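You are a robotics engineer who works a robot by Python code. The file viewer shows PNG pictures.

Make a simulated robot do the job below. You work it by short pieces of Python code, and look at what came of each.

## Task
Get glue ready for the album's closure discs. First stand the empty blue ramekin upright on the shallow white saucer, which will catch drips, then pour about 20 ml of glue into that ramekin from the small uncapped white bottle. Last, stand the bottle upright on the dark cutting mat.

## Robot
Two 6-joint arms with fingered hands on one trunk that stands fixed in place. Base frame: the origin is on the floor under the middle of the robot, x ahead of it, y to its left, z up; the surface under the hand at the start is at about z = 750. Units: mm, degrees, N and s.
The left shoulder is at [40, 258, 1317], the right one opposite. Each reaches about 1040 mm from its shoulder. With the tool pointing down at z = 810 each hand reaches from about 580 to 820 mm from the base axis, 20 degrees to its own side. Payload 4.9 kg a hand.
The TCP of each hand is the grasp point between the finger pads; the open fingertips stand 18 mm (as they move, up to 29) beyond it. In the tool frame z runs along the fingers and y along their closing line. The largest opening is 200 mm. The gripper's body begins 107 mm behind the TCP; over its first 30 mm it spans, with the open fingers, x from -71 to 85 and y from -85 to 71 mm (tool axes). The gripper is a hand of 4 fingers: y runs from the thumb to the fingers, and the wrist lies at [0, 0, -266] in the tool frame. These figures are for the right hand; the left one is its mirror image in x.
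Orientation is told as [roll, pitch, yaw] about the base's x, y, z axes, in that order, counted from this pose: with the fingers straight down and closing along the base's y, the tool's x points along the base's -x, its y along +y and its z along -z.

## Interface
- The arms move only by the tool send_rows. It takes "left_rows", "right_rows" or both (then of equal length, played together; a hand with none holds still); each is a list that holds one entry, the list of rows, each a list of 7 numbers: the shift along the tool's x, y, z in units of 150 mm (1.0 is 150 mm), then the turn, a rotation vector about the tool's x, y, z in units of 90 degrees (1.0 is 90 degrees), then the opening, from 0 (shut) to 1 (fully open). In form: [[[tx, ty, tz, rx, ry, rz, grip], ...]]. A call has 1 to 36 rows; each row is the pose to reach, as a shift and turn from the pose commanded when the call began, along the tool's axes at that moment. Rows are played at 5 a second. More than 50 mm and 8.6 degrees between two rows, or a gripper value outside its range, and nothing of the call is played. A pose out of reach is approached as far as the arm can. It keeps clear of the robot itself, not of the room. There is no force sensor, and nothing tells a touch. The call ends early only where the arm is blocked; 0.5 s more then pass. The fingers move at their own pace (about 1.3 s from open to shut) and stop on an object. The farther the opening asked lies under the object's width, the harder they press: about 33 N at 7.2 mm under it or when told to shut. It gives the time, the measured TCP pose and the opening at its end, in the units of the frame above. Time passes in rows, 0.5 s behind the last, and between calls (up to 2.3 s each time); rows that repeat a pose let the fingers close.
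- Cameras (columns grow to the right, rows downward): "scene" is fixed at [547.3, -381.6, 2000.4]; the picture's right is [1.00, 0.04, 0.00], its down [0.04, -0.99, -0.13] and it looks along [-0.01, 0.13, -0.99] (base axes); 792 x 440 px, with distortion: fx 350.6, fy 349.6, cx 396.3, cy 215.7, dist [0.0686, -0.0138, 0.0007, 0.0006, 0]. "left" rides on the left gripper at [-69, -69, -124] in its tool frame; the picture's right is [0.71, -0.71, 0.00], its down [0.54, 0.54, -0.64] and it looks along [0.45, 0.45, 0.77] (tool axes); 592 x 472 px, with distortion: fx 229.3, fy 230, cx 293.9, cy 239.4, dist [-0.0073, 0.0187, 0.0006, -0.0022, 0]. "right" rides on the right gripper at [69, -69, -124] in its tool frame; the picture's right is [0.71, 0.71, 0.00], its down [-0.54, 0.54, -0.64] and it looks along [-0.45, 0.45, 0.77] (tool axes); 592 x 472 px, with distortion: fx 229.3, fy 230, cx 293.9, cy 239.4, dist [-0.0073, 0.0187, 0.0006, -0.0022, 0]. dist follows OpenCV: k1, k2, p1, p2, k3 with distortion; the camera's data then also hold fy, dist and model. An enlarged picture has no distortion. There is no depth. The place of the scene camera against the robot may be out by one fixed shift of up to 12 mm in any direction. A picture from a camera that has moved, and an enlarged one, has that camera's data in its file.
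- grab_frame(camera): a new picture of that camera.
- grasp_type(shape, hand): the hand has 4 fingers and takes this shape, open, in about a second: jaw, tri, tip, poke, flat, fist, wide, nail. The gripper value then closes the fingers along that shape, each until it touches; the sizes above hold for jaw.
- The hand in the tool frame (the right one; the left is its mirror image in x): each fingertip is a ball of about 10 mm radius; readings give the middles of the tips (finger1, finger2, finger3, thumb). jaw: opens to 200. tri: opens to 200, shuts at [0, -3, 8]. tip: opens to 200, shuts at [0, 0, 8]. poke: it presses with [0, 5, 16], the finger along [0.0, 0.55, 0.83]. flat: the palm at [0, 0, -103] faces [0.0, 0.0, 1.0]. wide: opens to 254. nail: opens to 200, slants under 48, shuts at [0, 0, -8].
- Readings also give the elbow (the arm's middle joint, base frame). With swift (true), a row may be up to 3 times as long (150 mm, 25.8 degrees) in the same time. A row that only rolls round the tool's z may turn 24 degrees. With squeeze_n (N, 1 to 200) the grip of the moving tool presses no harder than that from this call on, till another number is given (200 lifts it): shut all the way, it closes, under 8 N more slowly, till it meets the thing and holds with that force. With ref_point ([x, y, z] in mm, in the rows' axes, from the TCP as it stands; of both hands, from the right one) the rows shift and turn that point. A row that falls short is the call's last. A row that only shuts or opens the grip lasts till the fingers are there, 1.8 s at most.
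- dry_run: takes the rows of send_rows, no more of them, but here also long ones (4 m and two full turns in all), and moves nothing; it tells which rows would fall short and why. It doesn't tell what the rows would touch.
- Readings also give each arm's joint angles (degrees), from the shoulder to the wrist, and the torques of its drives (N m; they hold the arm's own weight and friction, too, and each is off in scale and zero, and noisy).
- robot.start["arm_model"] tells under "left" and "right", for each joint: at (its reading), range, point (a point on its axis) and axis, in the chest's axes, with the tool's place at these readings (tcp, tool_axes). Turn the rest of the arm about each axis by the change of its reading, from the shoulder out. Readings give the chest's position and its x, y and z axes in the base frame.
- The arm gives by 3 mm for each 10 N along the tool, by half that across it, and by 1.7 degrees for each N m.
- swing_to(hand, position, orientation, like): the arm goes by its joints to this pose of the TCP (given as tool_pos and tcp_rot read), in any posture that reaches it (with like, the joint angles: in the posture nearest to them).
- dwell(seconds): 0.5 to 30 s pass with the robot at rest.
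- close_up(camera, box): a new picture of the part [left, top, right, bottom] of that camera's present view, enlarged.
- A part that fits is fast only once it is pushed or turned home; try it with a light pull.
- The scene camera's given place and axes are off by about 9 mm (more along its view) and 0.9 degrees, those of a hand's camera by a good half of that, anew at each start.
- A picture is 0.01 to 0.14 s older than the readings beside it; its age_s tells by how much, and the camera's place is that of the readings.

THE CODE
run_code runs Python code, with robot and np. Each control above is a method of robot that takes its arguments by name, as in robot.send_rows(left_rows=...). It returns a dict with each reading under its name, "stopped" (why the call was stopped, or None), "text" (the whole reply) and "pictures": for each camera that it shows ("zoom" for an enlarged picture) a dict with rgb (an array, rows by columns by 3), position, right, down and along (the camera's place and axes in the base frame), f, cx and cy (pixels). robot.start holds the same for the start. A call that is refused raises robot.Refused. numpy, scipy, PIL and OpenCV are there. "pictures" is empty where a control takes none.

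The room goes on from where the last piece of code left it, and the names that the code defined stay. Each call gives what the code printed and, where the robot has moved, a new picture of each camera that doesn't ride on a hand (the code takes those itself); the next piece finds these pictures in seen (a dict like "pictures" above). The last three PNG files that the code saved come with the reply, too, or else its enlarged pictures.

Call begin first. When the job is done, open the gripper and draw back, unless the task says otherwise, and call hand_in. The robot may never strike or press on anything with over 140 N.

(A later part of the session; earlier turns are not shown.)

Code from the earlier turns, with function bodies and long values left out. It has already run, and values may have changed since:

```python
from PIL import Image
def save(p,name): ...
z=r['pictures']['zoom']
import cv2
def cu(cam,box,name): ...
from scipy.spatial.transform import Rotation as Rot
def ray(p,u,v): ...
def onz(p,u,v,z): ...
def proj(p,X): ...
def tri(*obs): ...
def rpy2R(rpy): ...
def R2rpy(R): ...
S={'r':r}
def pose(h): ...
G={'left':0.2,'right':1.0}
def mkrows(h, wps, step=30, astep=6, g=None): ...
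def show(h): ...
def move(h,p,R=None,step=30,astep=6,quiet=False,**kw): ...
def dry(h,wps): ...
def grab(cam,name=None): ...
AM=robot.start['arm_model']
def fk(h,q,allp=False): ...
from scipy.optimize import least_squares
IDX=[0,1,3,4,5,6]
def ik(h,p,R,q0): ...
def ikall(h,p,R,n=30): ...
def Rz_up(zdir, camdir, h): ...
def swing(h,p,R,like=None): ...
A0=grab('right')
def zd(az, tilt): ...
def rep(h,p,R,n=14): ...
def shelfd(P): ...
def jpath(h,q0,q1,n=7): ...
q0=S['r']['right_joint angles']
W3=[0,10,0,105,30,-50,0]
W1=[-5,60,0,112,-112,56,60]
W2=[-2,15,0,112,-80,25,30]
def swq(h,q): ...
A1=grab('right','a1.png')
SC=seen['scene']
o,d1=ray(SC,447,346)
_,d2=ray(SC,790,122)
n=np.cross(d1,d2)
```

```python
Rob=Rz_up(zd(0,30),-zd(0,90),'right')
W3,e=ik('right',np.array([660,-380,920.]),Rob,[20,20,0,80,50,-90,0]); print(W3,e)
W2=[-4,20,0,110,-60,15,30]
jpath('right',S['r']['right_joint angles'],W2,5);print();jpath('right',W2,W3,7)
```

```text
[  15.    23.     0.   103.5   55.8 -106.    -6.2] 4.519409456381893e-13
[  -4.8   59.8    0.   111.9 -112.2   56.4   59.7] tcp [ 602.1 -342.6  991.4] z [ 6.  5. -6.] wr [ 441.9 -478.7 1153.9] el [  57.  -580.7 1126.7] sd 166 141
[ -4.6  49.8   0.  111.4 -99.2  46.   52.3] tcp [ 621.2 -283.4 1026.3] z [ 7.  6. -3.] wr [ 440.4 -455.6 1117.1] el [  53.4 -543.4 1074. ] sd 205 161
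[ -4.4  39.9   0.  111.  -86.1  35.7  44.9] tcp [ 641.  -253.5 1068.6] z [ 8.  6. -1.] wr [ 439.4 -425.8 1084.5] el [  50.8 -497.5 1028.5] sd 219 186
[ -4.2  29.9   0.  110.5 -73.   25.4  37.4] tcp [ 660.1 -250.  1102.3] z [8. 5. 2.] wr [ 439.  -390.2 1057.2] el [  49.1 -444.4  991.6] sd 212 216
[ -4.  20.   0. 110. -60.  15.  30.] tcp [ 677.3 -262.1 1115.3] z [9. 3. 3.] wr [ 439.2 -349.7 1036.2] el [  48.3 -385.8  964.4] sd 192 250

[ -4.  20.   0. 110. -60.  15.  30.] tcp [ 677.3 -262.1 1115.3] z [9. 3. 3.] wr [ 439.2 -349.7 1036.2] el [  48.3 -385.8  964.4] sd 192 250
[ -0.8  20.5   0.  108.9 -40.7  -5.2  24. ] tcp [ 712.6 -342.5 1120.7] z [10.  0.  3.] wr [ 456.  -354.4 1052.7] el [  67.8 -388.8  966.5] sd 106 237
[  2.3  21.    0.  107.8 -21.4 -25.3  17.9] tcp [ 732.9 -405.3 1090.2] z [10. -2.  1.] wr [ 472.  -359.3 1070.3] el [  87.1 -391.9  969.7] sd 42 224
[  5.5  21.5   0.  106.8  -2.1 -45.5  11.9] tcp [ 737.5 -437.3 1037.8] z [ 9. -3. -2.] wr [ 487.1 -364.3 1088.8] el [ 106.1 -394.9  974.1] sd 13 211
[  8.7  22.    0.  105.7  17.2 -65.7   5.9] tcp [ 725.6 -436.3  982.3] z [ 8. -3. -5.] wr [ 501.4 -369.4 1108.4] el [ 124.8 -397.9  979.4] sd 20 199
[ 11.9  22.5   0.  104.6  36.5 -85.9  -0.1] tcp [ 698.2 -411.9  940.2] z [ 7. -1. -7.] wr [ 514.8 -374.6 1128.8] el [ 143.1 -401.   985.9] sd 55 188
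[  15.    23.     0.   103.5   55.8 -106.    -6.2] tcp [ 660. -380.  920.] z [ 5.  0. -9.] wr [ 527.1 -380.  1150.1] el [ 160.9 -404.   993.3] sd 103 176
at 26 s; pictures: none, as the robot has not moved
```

```python
W2=[-4,16,0,105,-50,12,30]
jpath('right',W2,W3,4)
swq('right',W2)
A2=grab('right','a2.png')
swq('right',W3)
S['r']=robot.send_rows(right_rows=[[[0,0,0,0,0,0,1.0]]]); G['right']=1.0
S['r']=robot.dwell(seconds=0.5)
A3=grab('right','a3.png')
```

```text
[ -4.  16.   0. 105. -50.  12.  30.] tcp [ 693.6 -280.2 1065.8] z [9. 2. 3.] wr [ 444.3 -341.3  997.4] el [  47.7 -361.   956.3] sd 168 254
[  2.3  18.3   0.  104.5 -14.7 -27.3  17.9] tcp [ 738.7 -402.3 1034.5] z [10. -2. -0.] wr [ 477.6 -354.1 1044.5] el [  87.3 -375.5  963.9] sd 41 225
[  8.7  20.7   0.  104.   20.5 -66.7   5.9] tcp [ 724.  -422.3  955. ] z [ 8. -2. -5.] wr [ 505.5 -367.  1095.6] el [ 125.3 -389.8  976.3] sd 33 199
[  15.    23.     0.   103.5   55.8 -106.    -6.2] tcp [ 660. -380.  920.] z [ 5.  0. -9.] wr [ 527.1 -380.  1150.1] el [ 160.9 -404.   993.3] sd 103 176
Traceback (most recent call last):
  File "code14", line 4, in <module>
    swq('right',W2)
    ~~~^^^^^^^^^^^^
  File "code11", line 7, in swq
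    P,Rt=fk(h,q); swing(h,P,Rt,q)
                  ~~~~~^^^^^^^^^^
  File "code6", line 4, in swing
    S['r']=robot.swing_to(hand=h,position=[float(x) for x in p],orientation=[float(x) for x in R2rpy(R)],**kw); show(h)
           ~~~~~~~~~~~~~~^^^^^^^^^^^^^^^^^^^^^^^^^^^^^^^^^^^^^^^^^^^^^^^^^^^^^^^^^^^^^^^^^^^^^^^^^^^^^^^^^^^^^
Refused: it found no way there; nothing moved
at 26 s; pictures: scene
```

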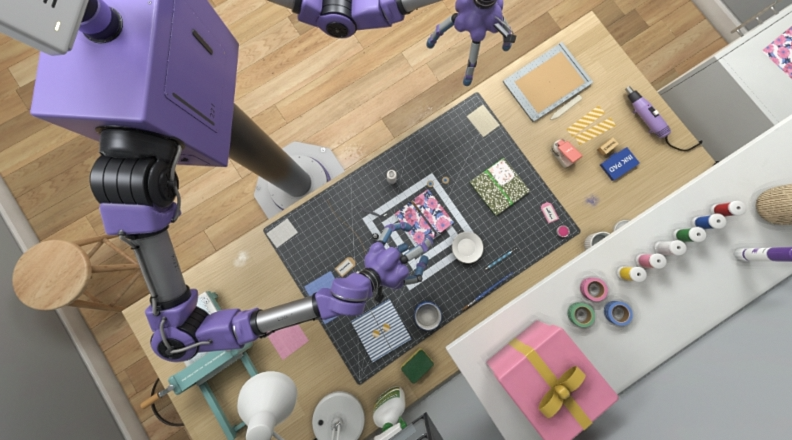

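```python
qc=S['r']['right_joint angles']
jpath('right',qc,W3,7)
W2=[2,25,0,108,-95,40,40]
print(); jpath('right',qc,W2,4); print(); jpath('right',W2,W3,7)
dry('right',[fk('right',W2)])
```

```text
[  -4.8   59.8    0.   111.9 -112.2   56.4   59.7] tcp [ 602.1 -342.6  991.4] z [ 6.  5. -6.] wr [ 441.9 -478.7 1153.9] el [  57.  -580.7 1126.7] sd 166 141
[ -1.5  53.7   0.  110.5 -84.2  29.3  48.7] tcp [ 667.8 -318.2 1118.5] z [ 8.  6. -1.] wr [ 452.7 -471.2 1149. ] el [  67.1 -558.8 1094.6] sd 150 141
[  1.8  47.5   0.  109.1 -56.2   2.3  37.7] tcp [ 712.4 -387.4 1209.2] z [9. 3. 2.] wr [ 465.1 -460.1 1144.9] el [  80.8 -533.4 1065.7] sd 68 143
[  5.1  41.4   0.  107.7 -28.2 -24.8  26.8] tcp [ 734.7 -487.5 1201.1] z [10. -2.  2.] wr [ 479.  -445.5 1142.4] el [  97.7 -504.9 1040.6] sd -28 148
[  8.4  35.3   0.  106.3  -0.2 -51.9  15.8] tcp [ 735.  -533.2 1104.5] z [ 9. -4. -1.] wr [ 494.3 -427.2 1142.1] el [ 117.2 -473.6 1019.9] sd -66 155
[ 11.7  29.1   0.  104.9  27.8 -79.    4.8] tcp [ 710.  -486.5  988.9] z [ 8. -3. -6.] wr [ 510.5 -405.3 1144.5] el [ 138.5 -439.8 1004. ] sd -13 164
[  15.    23.     0.   103.5   55.8 -106.    -6.2] tcp [ 660. -380.  920.] z [ 5.  0. -9.] wr [ 527.1 -380.  1150.1] el [ 160.9 -404.   993.3] sd 103 176

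[  -4.8   59.8    0.   111.9 -112.2   56.4   59.7] tcp [ 602.1 -342.6  991.4] z [ 6.  5. -6.] wr [ 441.9 -478.7 1153.9] el [  57.  -580.7 1126.7] sd 166 141
[  -2.5   48.2    0.   110.6 -106.5   50.9   53.1] tcp [ 627.2 -289.1 1016.6] z [ 7.  6. -4.] wr [ 448.5 -454.8 1122.4] el [  61.8 -536.3 1066.6] sd 197 157
[  -0.3   36.6    0.   109.3 -100.7   45.5   46.6] tcp [ 651.4 -243.7 1052. ] z [ 7.  7. -2.] wr [ 458.1 -420.6 1095.7] el [  71.4 -480.6 1016.8] sd 222 180
[  2.  25.   0. 108. -95.  40.  40.] tcp [ 673.5 -207.2 1093.5] z [8. 6. 1.] wr [ 469.9 -377.  1076.3] el [  84.6 -415.8  979.6] sd 240 210

[  2.  25.   0. 108. -95.  40.  40.] tcp [ 673.5 -207.2 1093.5] z [8. 6. 1.] wr [ 469.9 -377.  1076.3] el [  84.6 -415.8  979.6] sd 240 210
[  4.2  24.7   0.  107.3 -69.9  15.7  32.3] tcp [ 713.8 -283.9 1172.8] z [9. 4. 3.] wr [ 480.3 -377.6 1087.6] el [  97.4 -413.9  980.7] sd 154 204
[  6.3  24.3   0.  106.5 -44.7  -8.7  24.6] tcp [ 741.6 -379.9 1185.5] z [ 9. -0.  3.] wr [ 490.3 -378.2 1099.3] el [ 110.2 -411.9  982.2] sd 58 198
[  8.5  24.    0.  105.8 -19.6 -33.   16.9] tcp [ 754.7 -451.1 1133.2] z [10. -3.  1.] wr [ 500.  -378.7 1111.4] el [ 123.  -409.9  984.2] sd -8 192
[ 10.7  23.7   0.  105.    5.5 -57.4   9.2] tcp [ 747.2 -469.1 1046.6] z [ 9. -3. -3.] wr [ 509.4 -379.2 1123.9] el [ 135.7 -407.9  986.7] sd -19 187
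[ 12.9  23.3   0.  104.3  30.7 -81.7   1.5] tcp [ 714.3 -435.9  966.3] z [ 7. -2. -6.] wr [ 518.5 -379.6 1136.8] el [ 148.4 -406.   989.8] sd 27 181
[  15.    23.     0.   103.5   55.8 -106.    -6.2] tcp [ 660. -380.  920.] z [ 5.  0. -9.] wr [ 527.1 -380.  1150.1] el [ 160.9 -404.   993.3] sd 103 176
every row is in reach
right fingertips at the last pose, as now bent (base frame): [[670.0, -186.0, 1048.0], [650.0, -169.0, 1113.0], [690.0, -219.0, 1139.0], [710.0, -237.0, 1074.0]]
at 26 s; pictures: scene
```

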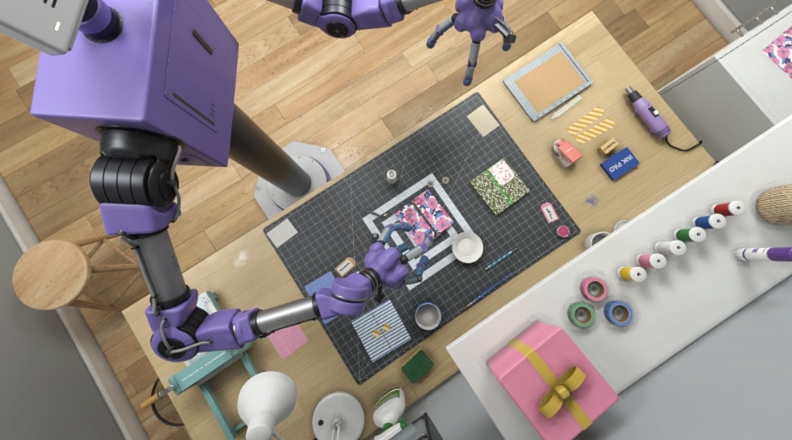

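```python
W2=[0,6,0,102,-100,40,40]; W2b=[8,6,0,100,50,-60,0]
jpath('right',qc,W2,4); print(); jpath('right',W2,W2b,7); print(); jpath('right',W2b,W3,4)
def jrows(h,q1,n):
    q0=np.array(S['r'][h+'_joint angles']); return [fk(h,q0+(np.array(q1)-q0)*s) for s in np.linspace(0,1,n+1)[1:]]
rows=mkrows('right',jrows('right',W2,14),step=45,astep=8); print(len(rows))
print(robot.dry_run(right_rows=[rows])['text'])
```

```text
[  -4.8   59.8    0.   111.9 -112.2   56.4   59.7] tcp [ 602.1 -342.6  991.4] z [ 6.  5. -6.] wr [ 441.9 -478.7 1153.9] el [  57.  -580.7 1126.7] sd 166 141
[  -3.2   41.9    0.   108.6 -108.1   50.9   53.1] tcp [ 629.8 -275.6  989.3] z [ 7.  6. -4.] wr [ 448.1 -443.2 1086.8] el [  57.3 -507.2 1037.2] sd 207 167
[  -1.6   23.9    0.   105.3 -104.1   45.5   46.6] tcp [ 657.2 -207.1 1001.2] z [ 8.  6. -1.] wr [ 457.3 -379.7 1030.7] el [  63.3 -409.5  974.6] sd 249 215
[   0.    6.    0.  102. -100.   40.   40.] tcp [ 682.9 -137.4 1026.2] z [8. 6. 1.] wr [ 468.7 -291.8  995.8] el [  72.8 -297.1  945.3] sd 293 282

[   0.    6.    0.  102. -100.   40.   40.] tcp [ 682.9 -137.4 1026.2] z [8. 6. 1.] wr [ 468.7 -291.8  995.8] el [  72.8 -297.1  945.3] sd 293 282
[  1.3   6.    0.  101.7 -75.   23.3  33.3] tcp [ 712.3 -198.3 1082.1] z [9. 4. 3.] wr [ 476.4 -292.  1003.5] el [  81.5 -297.1  946.2] sd 226 278
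[  2.7   6.    0.  101.3 -50.    6.7  26.7] tcp [ 736.3 -265.1 1090.2] z [9. 1. 3.] wr [ 484.  -292.2 1011.5] el [  90.1 -297.1  947.3] sd 157 273
[  4.   6.   0. 101. -25. -10.  20.] tcp [ 754.1 -309.2 1055.2] z [10. -1.  1.] wr [ 491.4 -292.5 1019.7] el [  98.6 -297.1  948.5] sd 110 269
[  5.3   6.    0.  100.7   0.  -26.7  13.3] tcp [ 761.9 -310.8  997.7] z [10. -1. -1.] wr [ 498.6 -292.7 1028. ] el [ 107.2 -297.1  950. ] sd 105 265
[  6.7   6.    0.  100.3  25.  -43.3   6.7] tcp [ 753.9 -267.   945.4] z [ 9.  1. -3.] wr [ 505.7 -293.  1036.5] el [ 115.7 -297.1  951.7] sd 146 261
[  8.   6.   0. 100.  50. -60.   0.] tcp [ 725.3 -192.9  921.5] z [ 8.  4. -5.] wr [ 512.6 -293.2 1045.2] el [ 124.2 -297.1  953.5] sd 223 257

[  8.   6.   0. 100.  50. -60.   0.] tcp [ 725.3 -192.9  921.5] z [ 8.  4. -5.] wr [ 512.6 -293.2 1045.2] el [ 124.2 -297.1  953.5] sd 223 257
[ 10.3  11.7   0.  101.2  51.9 -75.3  -2.1] tcp [ 707.8 -240.8  909. ] z [ 7.  3. -6.] wr [ 520.2 -324.4 1077.5] el [ 138.  -333.6  962.9] sd 193 226
[ 12.7  17.3   0.  102.3  53.9 -90.7  -4.1] tcp [ 685.9 -304.4  906.9] z [ 6.  2. -8.] wr [ 525.1 -353.4 1112.6] el [ 150.3 -369.3  976.2] sd 152 200
[  15.    23.     0.   103.5   55.8 -106.    -6.2] tcp [ 660. -380.  920.] z [ 5.  0. -9.] wr [ 527.1 -380.  1150.1] el [ 160.9 -404.   993.3] sd 103 176
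14
every row is in reach
right fingertips at the last pose, as now bent (base frame): [[676.0, -105.0, 988.0], [665.0, -104.0, 1057.0], [704.0, -161.0, 1065.0], [716.0, -163.0, 996.0]]
at 26 s; pictures: scene
```

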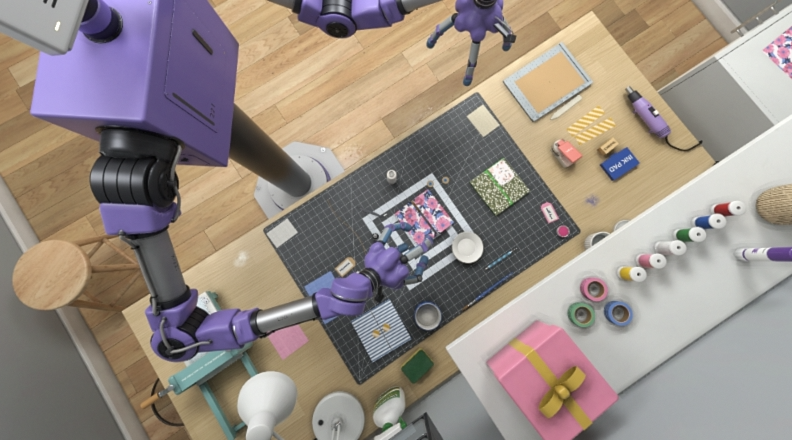

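```python
S['r']=robot.send_rows(right_rows=[rows]); show('right')
try:
    swq('right',[9,6,0,100,50,-60,0])
except Exception as e: print(e)
A2=grab('right','a2.png')
```

```text
right t 29.0 pos [682.6, -137.6, 1024.7] rot [100.1, -50.9, -62.4] w 79.8 q [-0.1, 5.8, 0.0, 102.0, -100.4, 39.8, 40.0] elb [69.8, -296.7, 944.7] stopped None
right t 34.1 pos [731.2, -192.3, 933.6] rot [62.6, 11.8, -71.2] w 79.8 q [8.9, 5.9, 0.0, 100.0, 49.7, -59.8, 0.0] elb [129.6, -294.3, 955.7] stopped None
at 34 s; pictures: scene, a2.png
```

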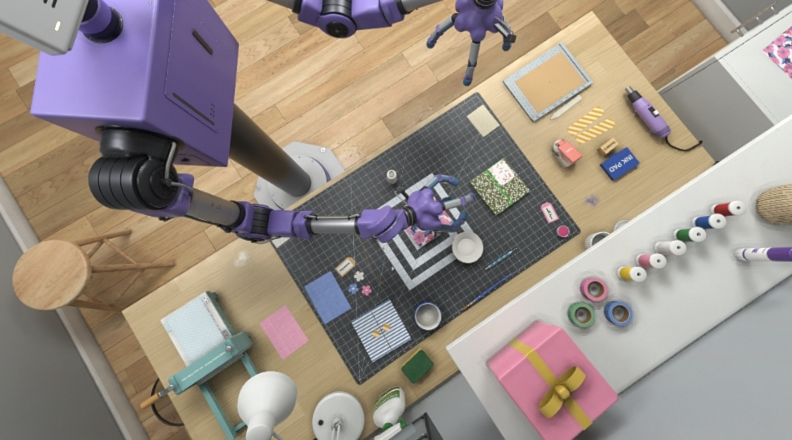

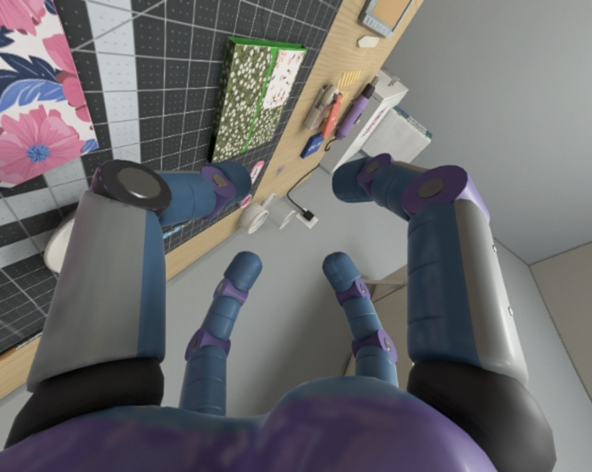

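```python
def check(h,wps,verbose=False):
    q=np.array(S['r'][h+'_joint angles'],float); pc,Rc=pose(h); rg=np.array(AM[h]['range']); ok=True
    for p,R in wps:
        p=np.array(p,float); rv=Rot.from_matrix(R@Rc.T).as_rotvec(); n=int(max(2,np.linalg.norm(p-pc)/40,np.degrees(np.linalg.norm(rv))/8)); em=0; mg=999; jump=0
        for i in range(1,n+1):
            qn,e=ik(h,pc+(p-pc)*i/n,Rot.from_rotvec(rv*i/n).as_matrix()@Rc,q); jump=max(jump,np.abs(qn-q).max()); q=qn; em=max(em,e); mg=min(mg,np.min(np.minimum(q-rg[:,0],rg[:,1]-q)[IDX]))
        pts=fk(h,q,True)[2]
        if verbose or em>1: print('  q',q,'err',round(em,1),'margin',round(mg),'jump',round(jump),'el',pts[3],'wr',pts[5])
        ok&=em<1; pc,Rc=p,R
    return ok
def Rp(az,tilt,camaz,h='right'):
    # tool tilted toward az; camera on the side camaz (taken with the tool straight down, then tilted)
    Rd=Rz_up((0,0,-1),zd(camaz,90),h); ax=np.cross([0,0,-1.],zd(az,90))
    return Rot.from_rotvec(ax*np.radians(tilt)).as_matrix()@Rd
views=[([740,-320,900],Rp(0,18,180)),([740,-340,900],Rp(0,18,100)),([740,-340,900],Rp(0,18,270)),([640,-530,910],Rp(-25,18,240)),([640,-540,910],Rp(-25,18,155)),([650,-520,910],Rp(-25,18,80))]
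check('right',views,True)
```

```text
q [  34.8    7.2    0.    77.6   45.6 -115.9   -8. ] err 0.0 margin 30 jump 10 el [ 278.  -305.2 1031.1] wr [ 657.9 -320.  1152.7]
  q [  34.9    9.5    0.    77.    47.4 -115.3   71.2] err 0.0 margin 31 jump 9 el [ 277.5 -319.9 1033.5] wr [ 657.9 -340.  1152.7]
  q [  34.9    9.5    0.    77.    47.5 -115.3  -98.8] err 0.0 margin 33 jump 8 el [ 277.5 -319.9 1033.4] wr [ 657.9 -340.  1152.7]
  q [  22.    35.     0.    88.8   66.  -116.   -68.7] err 0.0 margin 37 jump 6 el [ 184.9 -472.  1045.2] wr [ 565.6 -495.3 1162.7]
  q [  22.1   36.     0.    87.9   66.5 -114.9   15.3] err 0.0 margin 48 jump 8 el [ 184.  -477.5 1049.1] wr [ 565.6 -505.3 1162.7]
  q [  23.6   32.6    0.    87.7   64.  -116.8   91.1] err 0.0 margin 47 jump 8 el [ 196.2 -459.  1041.6] wr [ 575.6 -485.3 1162.7]
at 34 s; pictures: none, as the robot has not moved
```

```python
V=[]
def snap(cam='right',boxes=()):
    S['r']=robot.dwell(seconds=0.6)
    p=grab(cam); p['pose']=pose(cam) if cam!='scene' else None; p['zooms']=[]
    return p
def zoomat(p,cam,X,half=60):
    u,v=proj(p,X)[0]; H,W=p['rgb'].shape[:2]; hv=half*H/W
    u=np.clip(u,half,W-half); v=np.clip(v,hv,H-hv)
    z=robot.close_up(camera=cam,box=[int(u-half),int(v-hv),int(u+half),int(v+hv)])['pictures']['zoom']; p['zooms'].append(z); return z
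def mosaic(ims,name,cols=3):
    ims=[i['rgb'] if isinstance(i,dict) else i for i in ims]; H=max(i.shape[0] for i in ims); W=max(i.shape[1] for i in ims)
    rows=(len(ims)+cols-1)//cols; M=np.zeros((H*rows,W*cols,3),np.uint8)
    for k,i in enumerate(ims): M[k//cols*H:k//cols*H+i.shape[0],k%cols*W:k%cols*W+i.shape[1]]=i
    Image.fromarray(M).save(name)
SAU=np.array([792,-323,765.]); RAM=np.array([660,-558,780.]); BOT=np.array([519,-88,790.])
move('right',[735,-260,930],Rp(0,30,180))
G['right']=1.0
for p_,R_ in views[:3]:
    move('right',p_,R_,astep=8); p=snap(); zoomat(p,'right',SAU,65); V.append(p)
mosaic(V+[v['zooms'][0] for v in V],'m.png')
```

```text
right t 36.6 pos [734.5, -260.6, 930.7] rot [22.0, -20.7, -48.7] w 79.8 q [26.8, 0.4, 0.0, 91.8, 34.9, -107.6, -11.1] elb [234.1, -260.7, 997.4] stopped None
right t 37.6 pos [743.7, -319.0, 897.5] rot [13.5, -12.5, -46.6] w 192.7 q [35.1, 7.4, 0.0, 76.7, 45.5, -114.7, -8.5] elb [277.3, -305.1, 1033.0] stopped None
right t 40.6 pos [737.3, -341.4, 903.3] rot [14.8, 9.9, -124.1] w 199.1 q [34.8, 9.5, 0.0, 77.6, 47.7, -116.4, 72.2] elb [276.7, -320.7, 1033.4] stopped None
right t 46.0 pos [738.8, -341.8, 896.8] rot [-12.7, -12.8, 46.8] w 199.1 q [34.6, 9.7, 0.0, 77.1, 47.7, -115.1, -99.2] elb [275.4, -320.2, 1030.1] stopped None
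at 47 s; pictures: scene, m.png
```

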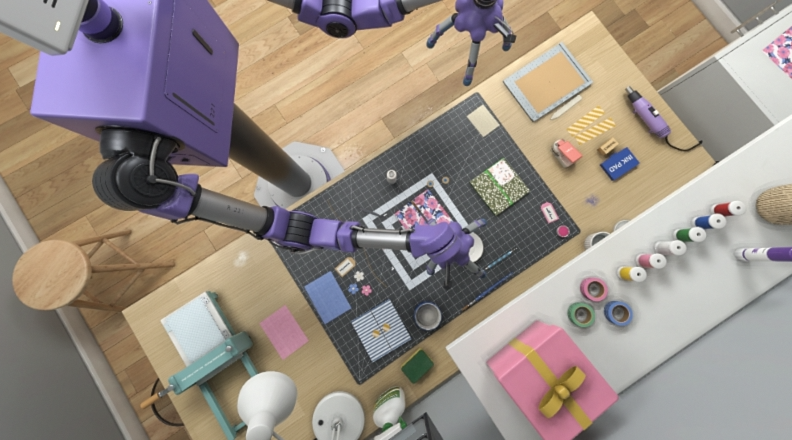

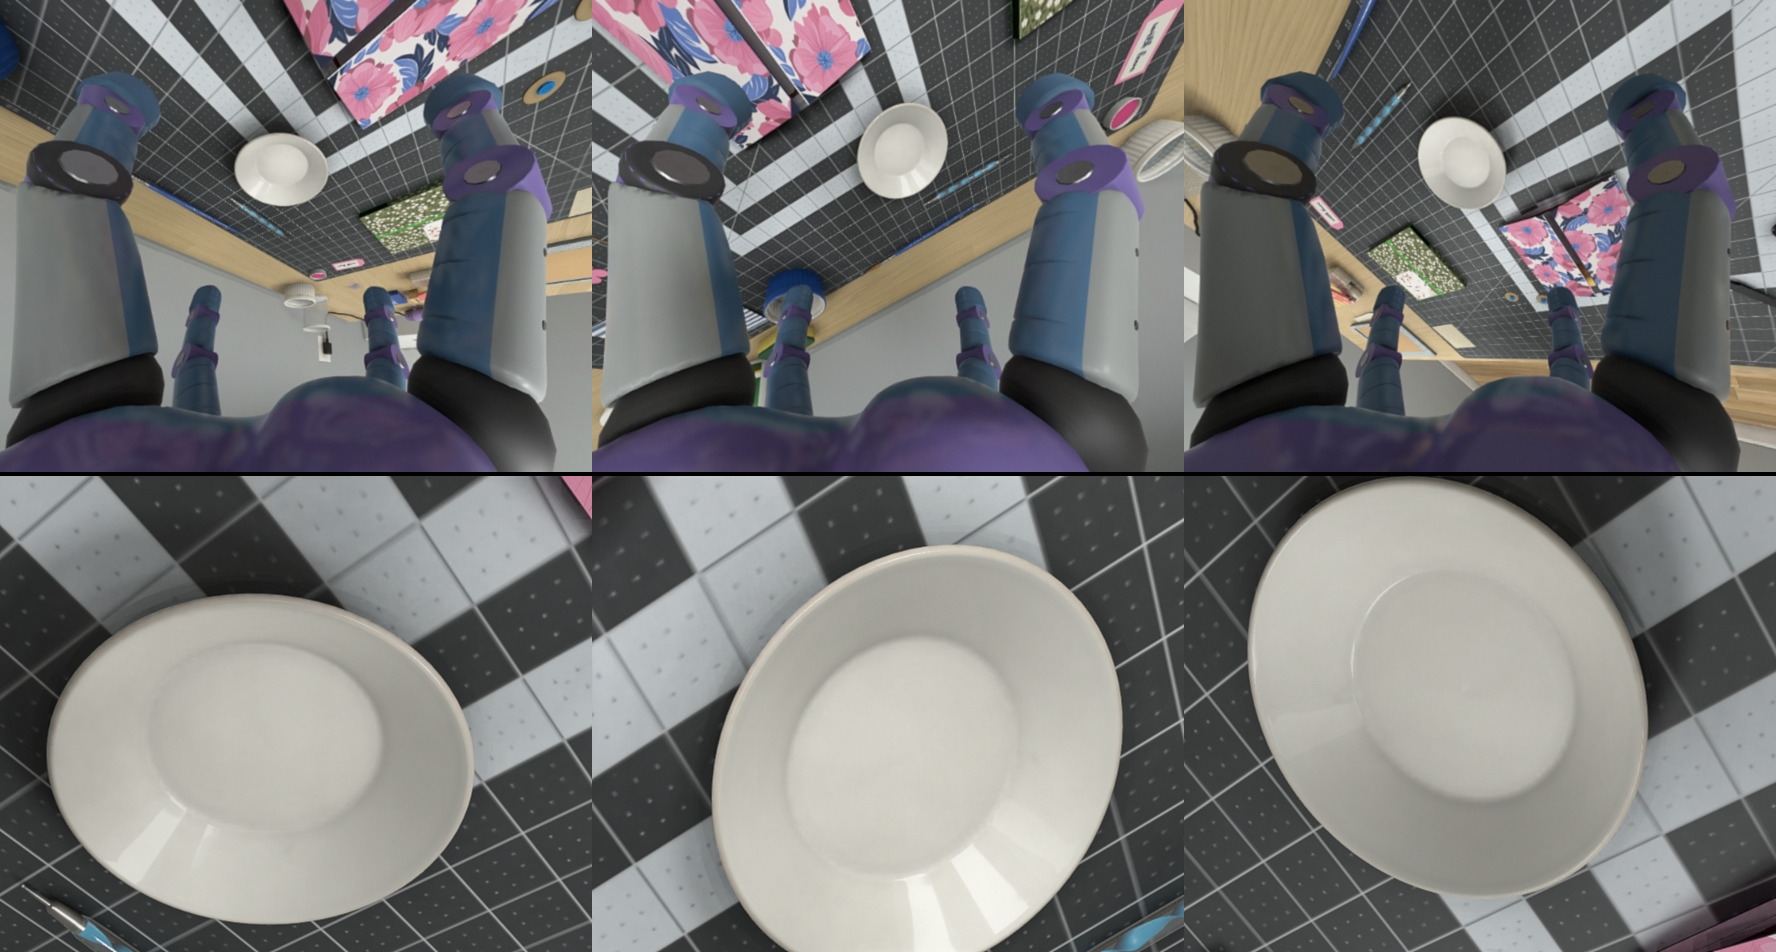

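```python
show('right')
for p_,R_ in [([640,-525,890],Rp(-25,20,240)),([640,-535,890],Rp(-25,20,155)),([650,-515,890],Rp(-25,20,80))]:
    move('right',p_,R_,astep=8); p=snap(); show('right'); zoomat(p,'right',RAM,70); V.append(p)
mosaic(V[3:]+[v['zooms'][0] for v in V[3:]],'m.png')
```

```text
right t 46.6 pos [738.6, -341.6, 896.5] rot [-12.8, -12.9, 46.6] w 199.1 q [34.6, 9.7, 0.0, 77.1, 47.7, -115.1, -99.0] elb [275.4, -320.2, 1030.1] stopped None
right t 48.4 pos [639.8, -525.7, 893.9] rot [-13.2, -15.1, 16.8] w 199.1 q [19.6, 34.2, 0.0, 89.9, 62.1, -111.3, -70.5] elb [173.3, -466.5, 1036.5] stopped None
right t 49.0 pos [639.9, -525.6, 893.9] rot [-13.3, -15.0, 16.8] w 199.1 q [19.7, 34.1, 0.0, 89.8, 62.0, -111.4, -70.6] elb [173.6, -468.0, 1035.5] stopped None
right t 51.6 pos [642.1, -532.8, 889.9] rot [14.5, -14.2, -71.8] w 199.1 q [19.5, 34.6, 0.0, 88.9, 61.4, -109.7, 13.4] elb [172.4, -468.4, 1040.2] stopped None
right t 52.2 pos [642.2, -532.7, 889.7] rot [14.5, -14.2, -71.8] w 199.1 q [19.5, 34.6, 0.0, 88.8, 61.4, -109.7, 13.4] elb [172.4, -468.4, 1040.2] stopped None
right t 54.6 pos [649.0, -514.6, 890.4] rot [17.2, 9.7, -143.8] w 199.1 q [20.8, 31.9, 0.0, 88.8, 60.1, -111.9, 89.6] elb [183.6, -454.0, 1033.8] stopped None
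right t 55.2 pos [648.9, -514.7, 890.5] rot [17.3, 9.7, -143.6] w 199.1 q [20.8, 31.9, 0.0, 88.8, 60.1, -111.9, 89.4] elb [183.6, -454.0, 1033.8] stopped None
at 55 s; pictures: scene, m.png
```

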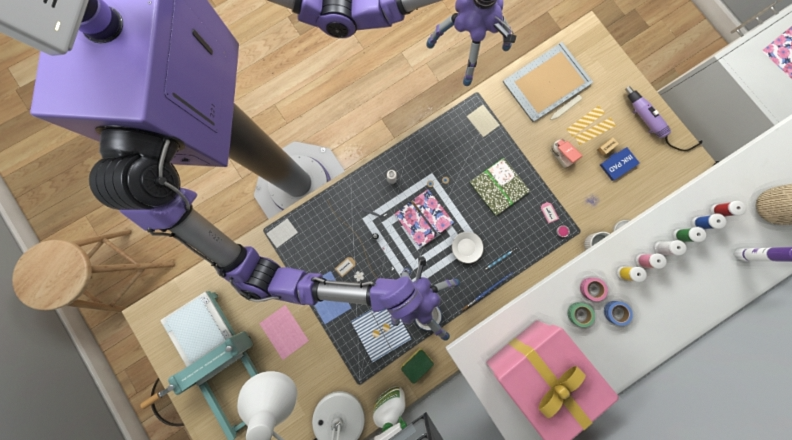

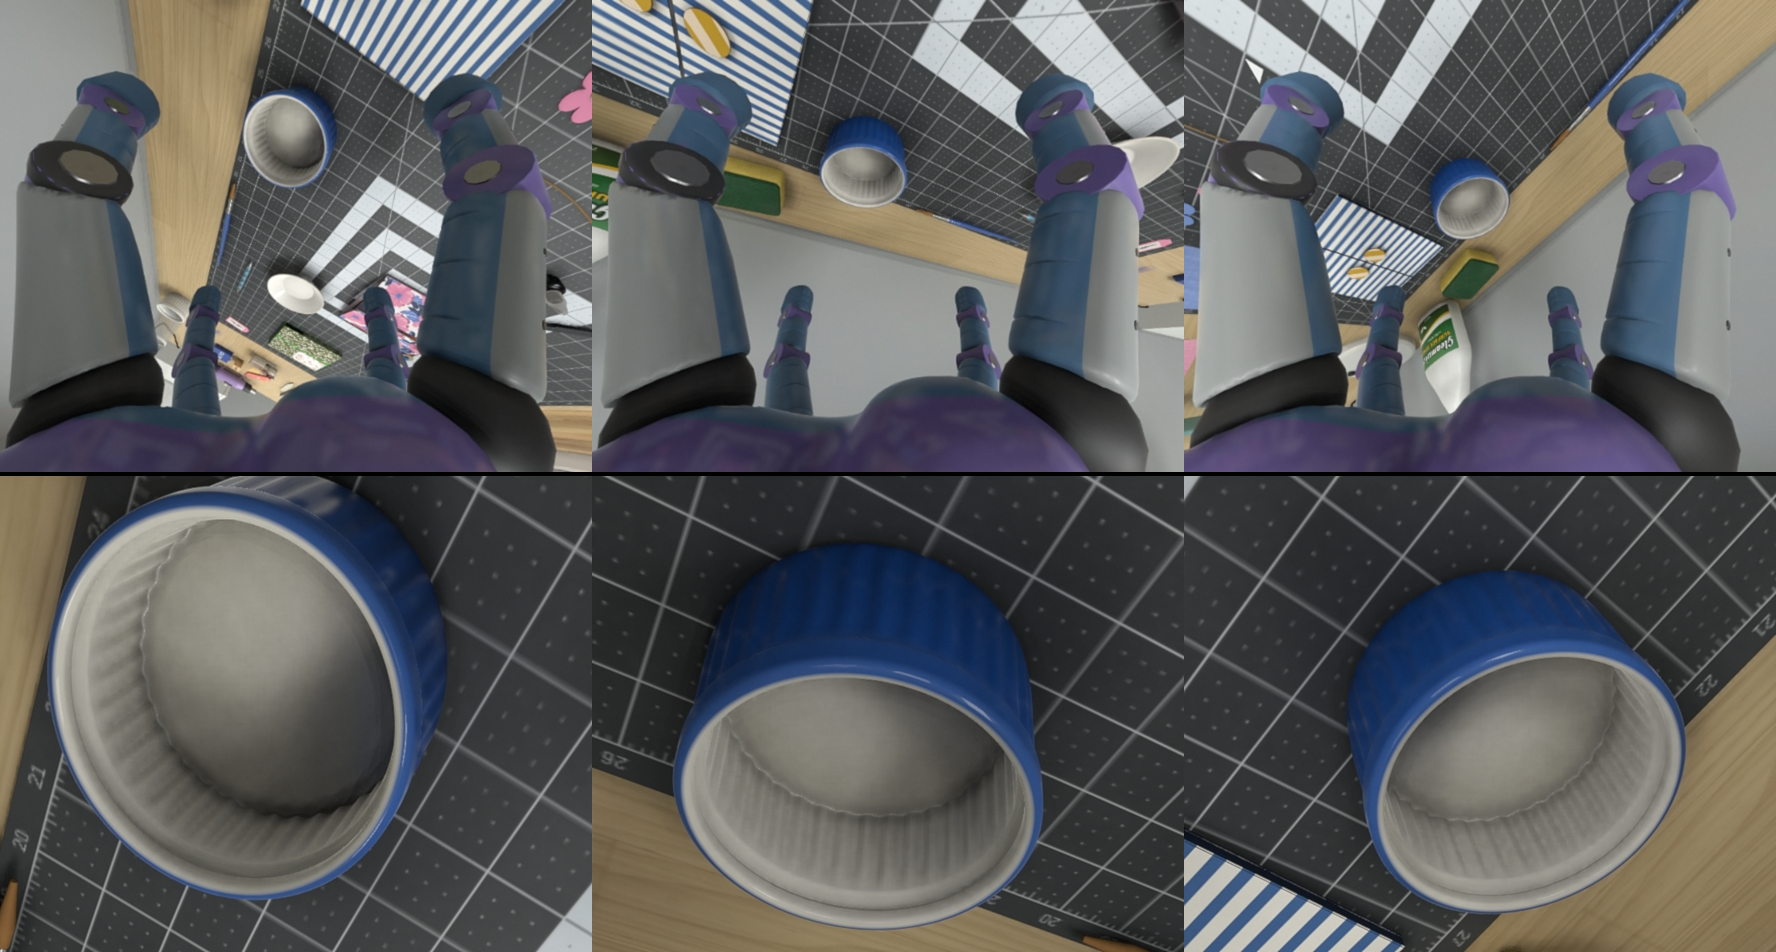

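```python
C0=onz(z,353,310,752); C1=onz(z,248,153,752); C2=onz(z,403,52,752)
print(C0,C1,C2,np.linalg.norm(C1-C0),np.linalg.norm(C2-C1))
print('hand est C0',onz(V[3],378,177,752),onz(V[4],913-592,58,752),onz(V[5],1388-1184,144,752))
X,e=tri((V[3],378,177),(V[4],913-592,58),(V[5],1388-1184,144)); print(X,e)
bb=(C1-C0)/np.linalg.norm(C1-C0); print(np.degrees(np.arctan2(bb[1],bb[0])), np.degrees(np.arctan2(*(C2-C1)[1::-1])))
def matT(o,ang):
    T=np.eye(4);T[:3,:3]=Rot.from_euler('z',ang,degrees=True).as_matrix();T[:3,3]=o;return T
TM=matT(X,33.0)
def rect(p,TM,a0=-350,a1=550,b0=-200,b1=450,s=1.5,zz=0):
    aa,bb=np.meshgrid(np.arange(a0,a1,1/s),np.arange(b1,b0,-1/s)); P=np.stack([aa.ravel(),bb.ravel(),np.full(aa.size,zz)],1)@TM[:3,:3].T+TM[:3,3]
    Xc=P-p['position']; c=np.stack([Xc@p['right'],Xc@p['down'],Xc@p['along']],1); ok=c[:,2]>20
    x=c[:,0]/np.where(ok,c[:,2],1); y=c[:,1]/np.where(ok,c[:,2],1); ok&=(np.abs(x)<1.5)&(np.abs(y)<1.5)
    if p.get('dist') is not None:
        k1,k2,p1,p2,k3=p['dist']; r2=x*x+y*y; f=1+k1*r2+k2*r2*r2; x,y=x*f+2*p1*x*y+p2*(r2+2*x*x),y*f+p1*(r2+2*y*y)+2*p2*x*y
    u=np.where(ok,x*p['f']+p['cx'],-9).reshape(aa.shape).astype(np.float32); v=np.where(ok,y*p.get('fy',p['f'])+p['cy'],-9).reshape(aa.shape).astype(np.float32)
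    return cv2.remap(p['rgb'],u,v,cv2.INTER_CUBIC)
ims=[]
for p in V:
    im=rect(p,TM,-200,400,-200,300,1.0).copy()
    for i in range(-8,16):
        for j in range(-7,12): cv2.circle(im,(int(round(i*25.4+200)),int(round(300-j*25.4))),1,(255,0,0),-1)
    ims.append(im)
mosaic(ims,'m.png')
```

```text
[ 599.4 -479.2  752. ] [ 421.  -236.6  752. ] [667.4 -59.2 752. ] 301.13591092387384 303.57504571117926
hand est C0 [ 606.6 -486.7  752. ] [ 608.3 -492.2  752. ] [ 603.6 -495.1  752. ]
[ 604.4 -491.2  762.2] [0.2, 0.3, 0.2]
126.32319488849242 35.74113772530544
at 55 s; pictures: m.png
```

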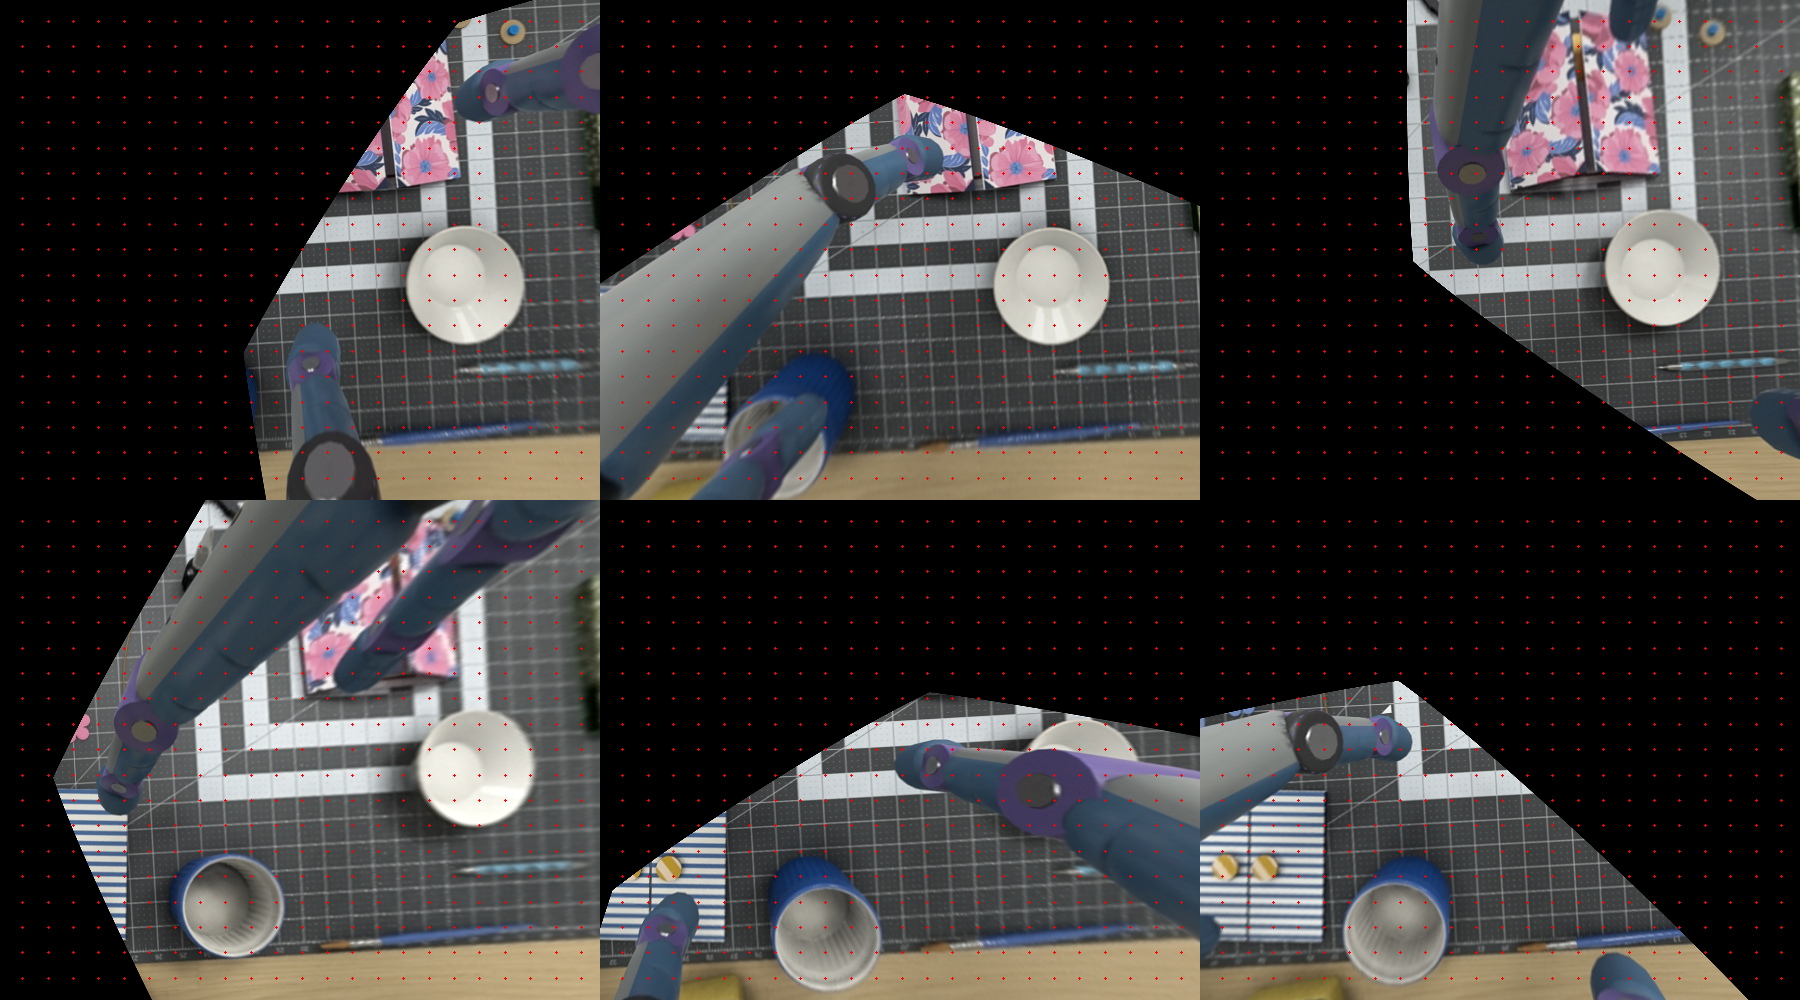

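```python
from scipy import ndimage as ndi
GS=25.0
def camRT(p): return np.stack([p['right'],p['down'],p['along']],1),np.array(p['position'],float)
def withpose(p,Rc,t):
    q=dict(p); q['right'],q['down'],q['along']=Rc[:,0],Rc[:,1],Rc[:,2]; q['position']=t; return q
def nodes(p,TM,gs,win=8,s=2.0,thr=5):
    a0,a1,b0,b1=-350,600,-175,425
    im=rect(p,TM,a0,a1,b0,b1,s); g=im.astype(np.float32).mean(2); sat=im.max(2).astype(int)-im.min(2)
    bad=(sat>28)|(g<12)|(g>175); bad=ndi.uniform_filter(bad.astype(np.float32),int(14*s))>0.02
    L=int(16*s)
    gx=ndi.uniform_filter1d(g,L,axis=0); rx=-ndi.gaussian_filter1d(gx,1.0*s,axis=1,order=2)*s*s*4
    gy=ndi.uniform_filter1d(g,L,axis=1); ry=-ndi.gaussian_filter1d(gy,1.0*s,axis=0,order=2)*s*s*4
    out=[]; w=int(win*s)
    for i in range(-12,23):
        for j in range(-6,16):
            cu_,cv_=int(round((i*gs-a0)*s)),int(round((b1-j*gs)*s))
            if cu_<w+2 or cv_<w+2 or cu_>g.shape[1]-w-2 or cv_>g.shape[0]-w-2 or bad[cv_,cu_]: continue
            if -0.5<=i<=12.5 and -0.5<=j<=12.5: continue
            sub=np.minimum(rx,ry)[cv_-w:cv_+w+1,cu_-w:cu_+w+1] if False else np.minimum(rx[cv_-w:cv_+w+1,cu_-w:cu_+w+1],ry[cv_-w:cv_+w+1,cu_-w:cu_+w+1])
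            k=np.unravel_index(sub.argmax(),sub.shape)
            if sub[k]<thr or min(k)==0 or max(k)==2*w: continue
            y,x=cv_-w+k[0],cu_-w+k[1]
            x=x-2+rx[y,x-2:x+3].argmax(); y=y-2+ry[y-2:y+3,x].argmax()
            def pk(a,b,c): 
                d=a-2*b+c; return 0 if d>=0 else np.clip(0.5*(a-c)/d,-1,1)
            xs=x+pk(*rx[y,x-1:x+2]); ys=y+pk(*ry[y-1:y+2,x])
            P=TM[:3,:3]@np.array([a0+xs/s,b1-ys/s,0])+TM[:3,3]
            out.append((i,j,*proj(p,P)[0]))
    return np.array(out)
def pnp(p,N,TM,gs):
    Rc,t=camRT(p); P=np.c_[N[:,:2]*gs,np.zeros(len(N))]@TM[:3,:3].T+TM[:3,3]
    def f(x): return (proj(withpose(p,Rot.from_rotvec(x[:3]/300).as_matrix()@Rc,t+x[3:]),P)-N[:,2:]).ravel()
    s=least_squares(f,np.zeros(6),loss='cauchy',f_scale=0.5); x=s.x
    return withpose(p,Rot.from_rotvec(x[:3]/300).as_matrix()@Rc,t+x[3:]),np.linalg.norm(s.fun.reshape(-1,2),axis=1)
def regis(p,TM,gs,wins=(8,4,3)):
    q=p
    for w in wins:
        N=nodes(q,TM,gs,w); q,e=pnp(q,N,TM,gs)
    return q,N[e<0.7],e
TM=matT(X,35.2)
for p in V:
    q,N,e=regis(p,TM,GS); p['N']=N; print(len(e),len(N),np.median(e).round(2),q['position']-p['position'],np.degrees(Rot.from_matrix(camRT(q)[0]@camRT(p)[0].T).as_rotvec()))
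```

```text
126 124 0.14 [0.1 0.9 4.1] [-0.5 -0.  -1.2]
118 114 0.1 [ 5.1 -0.7  4.6] [-0.1  0.3 -1. ]
156 155 0.12 [-2.1 -6.4  4.8] [-0.  -0.4 -0.9]
96 95 0.12 [-3.9  1.1  5. ] [-0.2 -0.4 -0.9]
67 66 0.09 [0.1 4.8 4.5] [-0.5  0.  -1. ]
67 67 0.1 [4.5 2.4 6.3] [ 0.   0.3 -1. ]
at 55 s; pictures: none, as the robot has not moved
```

```python
TM=matT(X,36.2)
extra=[]
for p in [A0,A1,A2]:
    try:
        q,N,e=regis(p,matT(X+[0,0,-4],36.2),GS,(10,5,3)); p['N']=N; print(len(e),len(N),np.median(e).round(2),q['position']-p['position'],np.degrees(Rot.from_matrix(camRT(q)[0]@camRT(p)[0].T).as_rotvec()))
        if len(N)>25 and len(N)>0.8*len(e): extra.append(p)
    except Exception as ex: print(ex)
def corr(p,x):
    Rc,t=camRT(p); q=withpose(p,Rc@Rot.from_rotvec(x[:3]/300).as_matrix(),t+Rc@x[3:6]); return q
def handeye(VV,fixgs=None):
    PP=[pnp(p,p['N'],TM,GS)[0] for p in VV]
    def f(x):
        T2=matT(TM[:3,3]+x[6:9],36.2+x[9]); sc=(fixgs/GS) if fixgs else 1+x[10]/100; out=[]
        for p,q in zip(VV,PP):
            Rq,tq=camRT(q); Rm=T2[:3,:3]@TM[:3,:3].T; Rq=Rm@Rq; tq=T2[:3,3]+sc*Rm@(tq-TM[:3,3])
            Rc,t=camRT(corr(p,x)); out+= [*(t-tq),*(Rot.from_matrix(Rc@Rq.T).as_rotvec()*200)]
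        return np.r_[out,x[:6]*0.1,x[10]*0.01]
    s=least_squares(f,np.zeros(11)); return s.x,s.fun[:-7].reshape(-1,6)
for fg in [None,25.0,25.4]:
    x,res=handeye(V+extra,fg); print(fg,x,'gs',GS*(1+x[10]/100),'rms',np.sqrt((res**2).mean()).round(2),'mat',TM[:3,3]+x[6:9],round(36.2+x[9],2))
    if fg is None: print(res)
```

```text
158 157 0.14 [-0.8  5.  -0.3] [-0.5 -0.3  0.1]
89 88 0.18 [ 0.7 -0.7 -2. ] [-0.  -0.3 -0.2]
41 39 0.1 [-0.7 -0.   2. ] [-0.3  0.1 -0.2]
None [-0.4 -1.  -2.   2.  -3.4 -2.3 -0.4 -1.1 -9.9  0.1  1.7] gs 25.416288263462306 rms 0.39 mat [ 604.  -492.3  752.3] 36.31
[[-0.1 -0.7  0.4  0.3 -0.1  0.4]
 [ 0.2  0.2  1.1 -0.   0.3  0. ]
 [ 0.1  0.8 -0.2  0.1 -0.1 -0.1]
 [-0.2  0.  -0.4 -0.   0.1 -0.1]
 [-0.4  1.   0.1  0.3  0.3 -0.1]
 [ 0.1  0.2 -0.5 -0.3  0.3 -0. ]
 [ 0.2 -1.2 -0.7  0.5  0.3 -0. ]
 [-0.4 -0.1  0.2 -0.1 -0.2  0.1]
 [ 0.5 -0.1  0.2 -0.1  0.3 -0.3]]
25.0 [-0.4 -0.8 -2.1  1.9 -0.5 -2.3 -0.6  0.1 -3.7  0.2  0. ] gs 25.0 rms 0.93 mat [ 603.9 -491.1  758.6] 36.36
25.4 [-0.4 -1.  -2.   2.  -3.3 -2.3 -0.4 -1.  -9.7  0.1  0. ] gs 25.0 rms 0.39 mat [ 604.  -492.2  752.6] 36.31
at 55 s; pictures: none, as the robot has not moved
```

```python
HE,_=handeye(V+extra,25.4); TM=matT(TM[:3,3]+HE[6:9],36.2+HE[9]); GS=25.4; ZM=TM[2,3]
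def fix(p,cam='right',reg=True):
    q=corr(p,HE) if cam=='right' else p
    if reg:
        q2,N,e=regis(q,TM,GS,(6,3,3)); print('reg',len(e),len(N),np.median(e).round(2),q2['position']-q['position']); q=q2
    Rc,t=camRT(q); q['zooms']=[withpose(z_,Rc,t) for z_ in p.get('zooms',[])]
    return q
VF=[fix(p) for p in V]
def circ(c,r,n=120):
    a=np.linspace(0,2*np.pi,n,endpoint=False); return np.c_[c[0]+r*np.cos(a),c[1]+r*np.sin(a),np.full(n,c[2])]
def fitcirc(obs,x0):
    def f(x):
        out=[]
        for p,pts in obs:
            for u,v in pts: out.append(np.linalg.norm(onz(p,u,v,x[2])[:2]-x[:2])-x[3])
        return np.array(out)
    s=least_squares(f,x0); print('circle',np.round(s.x,2).tolist(),'rms',np.sqrt((s.fun**2).mean()).round(2)); return s.x
def off(pts,k): return [(u-592*k,v-476) for u,v in pts]
Zs=[v['zooms'][0] for v in VF]
# saucer outer rim
sr=fitcirc([(Zs[0],off([(47,755),(250,594),(474,765),(270,923)],0)),(Zs[1],off([(713,795),(950,545),(1122,720)],1)),(Zs[2],off([(1248,655),(1647,725),(1487,898),(1405,477)],2))],[795,-335,775,54])
sf=fitcirc([(Zs[0],off([(149,730),(258,642),(383,740),(275,830)],0)),(Zs[1],off([(786,775),(920,637),(1019,735),(885,879)],1)),(Zs[2],off([(1352,665),(1575,705),(1485,800),(1440,570)],2))],[795,-335,757,30])
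# ramekin: white/blue boundary, and floor edge
rr=fitcirc([(Zs[3],off([(205,505),(54,665),(403,715),(255,891)],0)),(Zs[4],off([(842,674),(683,785),(1033,805),(870,926)],1)),(Zs[5],off([(1562,653),(1378,810),(1679,750),(1485,910)],2))],[662,-570,800,42])
rf=fitcirc([(Zs[3],off([(143,650),(157,567),(160,720),(215,790),(300,816),(360,795)],0)),(Zs[4],off([(735,735),(790,790),(875,815),(945,803),(1000,765)],1)),(Zs[5],off([(1395,795),(1465,820),(1540,797),(1597,740),(1615,690)],2))],[662,-570,758,36])
def draw(p,curves):
    im=p['rgb'].copy()
    for c,col in curves:
        for u,v in proj(p,c):
            if abs(u)<5000 and abs(v)<5000: cv2.circle(im,(int(round(u*8)),int(round(v*8))),6,col,-1,cv2.LINE_AA,3)
    return im
mosaic([draw(p,[(circ(sr,sr[3]),(255,0,0)),(circ(sf,sf[3]),(255,0,0)),(circ(rr,rr[3]),(255,0,0)),(circ(rf,rf[3]),(0,255,0)),(circ([*rr[:2],ZM],39),(255,255,0)),(circ([*rr[:2],rr[2]-3],45),(0,255,255))]) for p in Zs],'m.png')
```

```text
reg 125 123 0.14 [ 0.   0.7 -0.4]
reg 118 113 0.11 [-0.3 -0.3 -1. ]
reg 155 154 0.13 [-0.2 -0.8  0.2]
reg 96 95 0.12 [ 0.3 -0.   0.5]
reg 68 67 0.09 [ 0.3 -0.9 -0.1]
reg 67 67 0.11 [-0.1 -0.1  0.5]
circle [799.22, -332.27, 777.0, 54.29] rms 0.38
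circle [799.0, -332.0, 761.98, 31.44] rms 0.69
circle [667.06, -569.83, 799.82, 42.4] rms 0.45
circle [667.14, -569.31, 761.18, 38.27] rms 0.76
at 55 s; pictures: m.png
```

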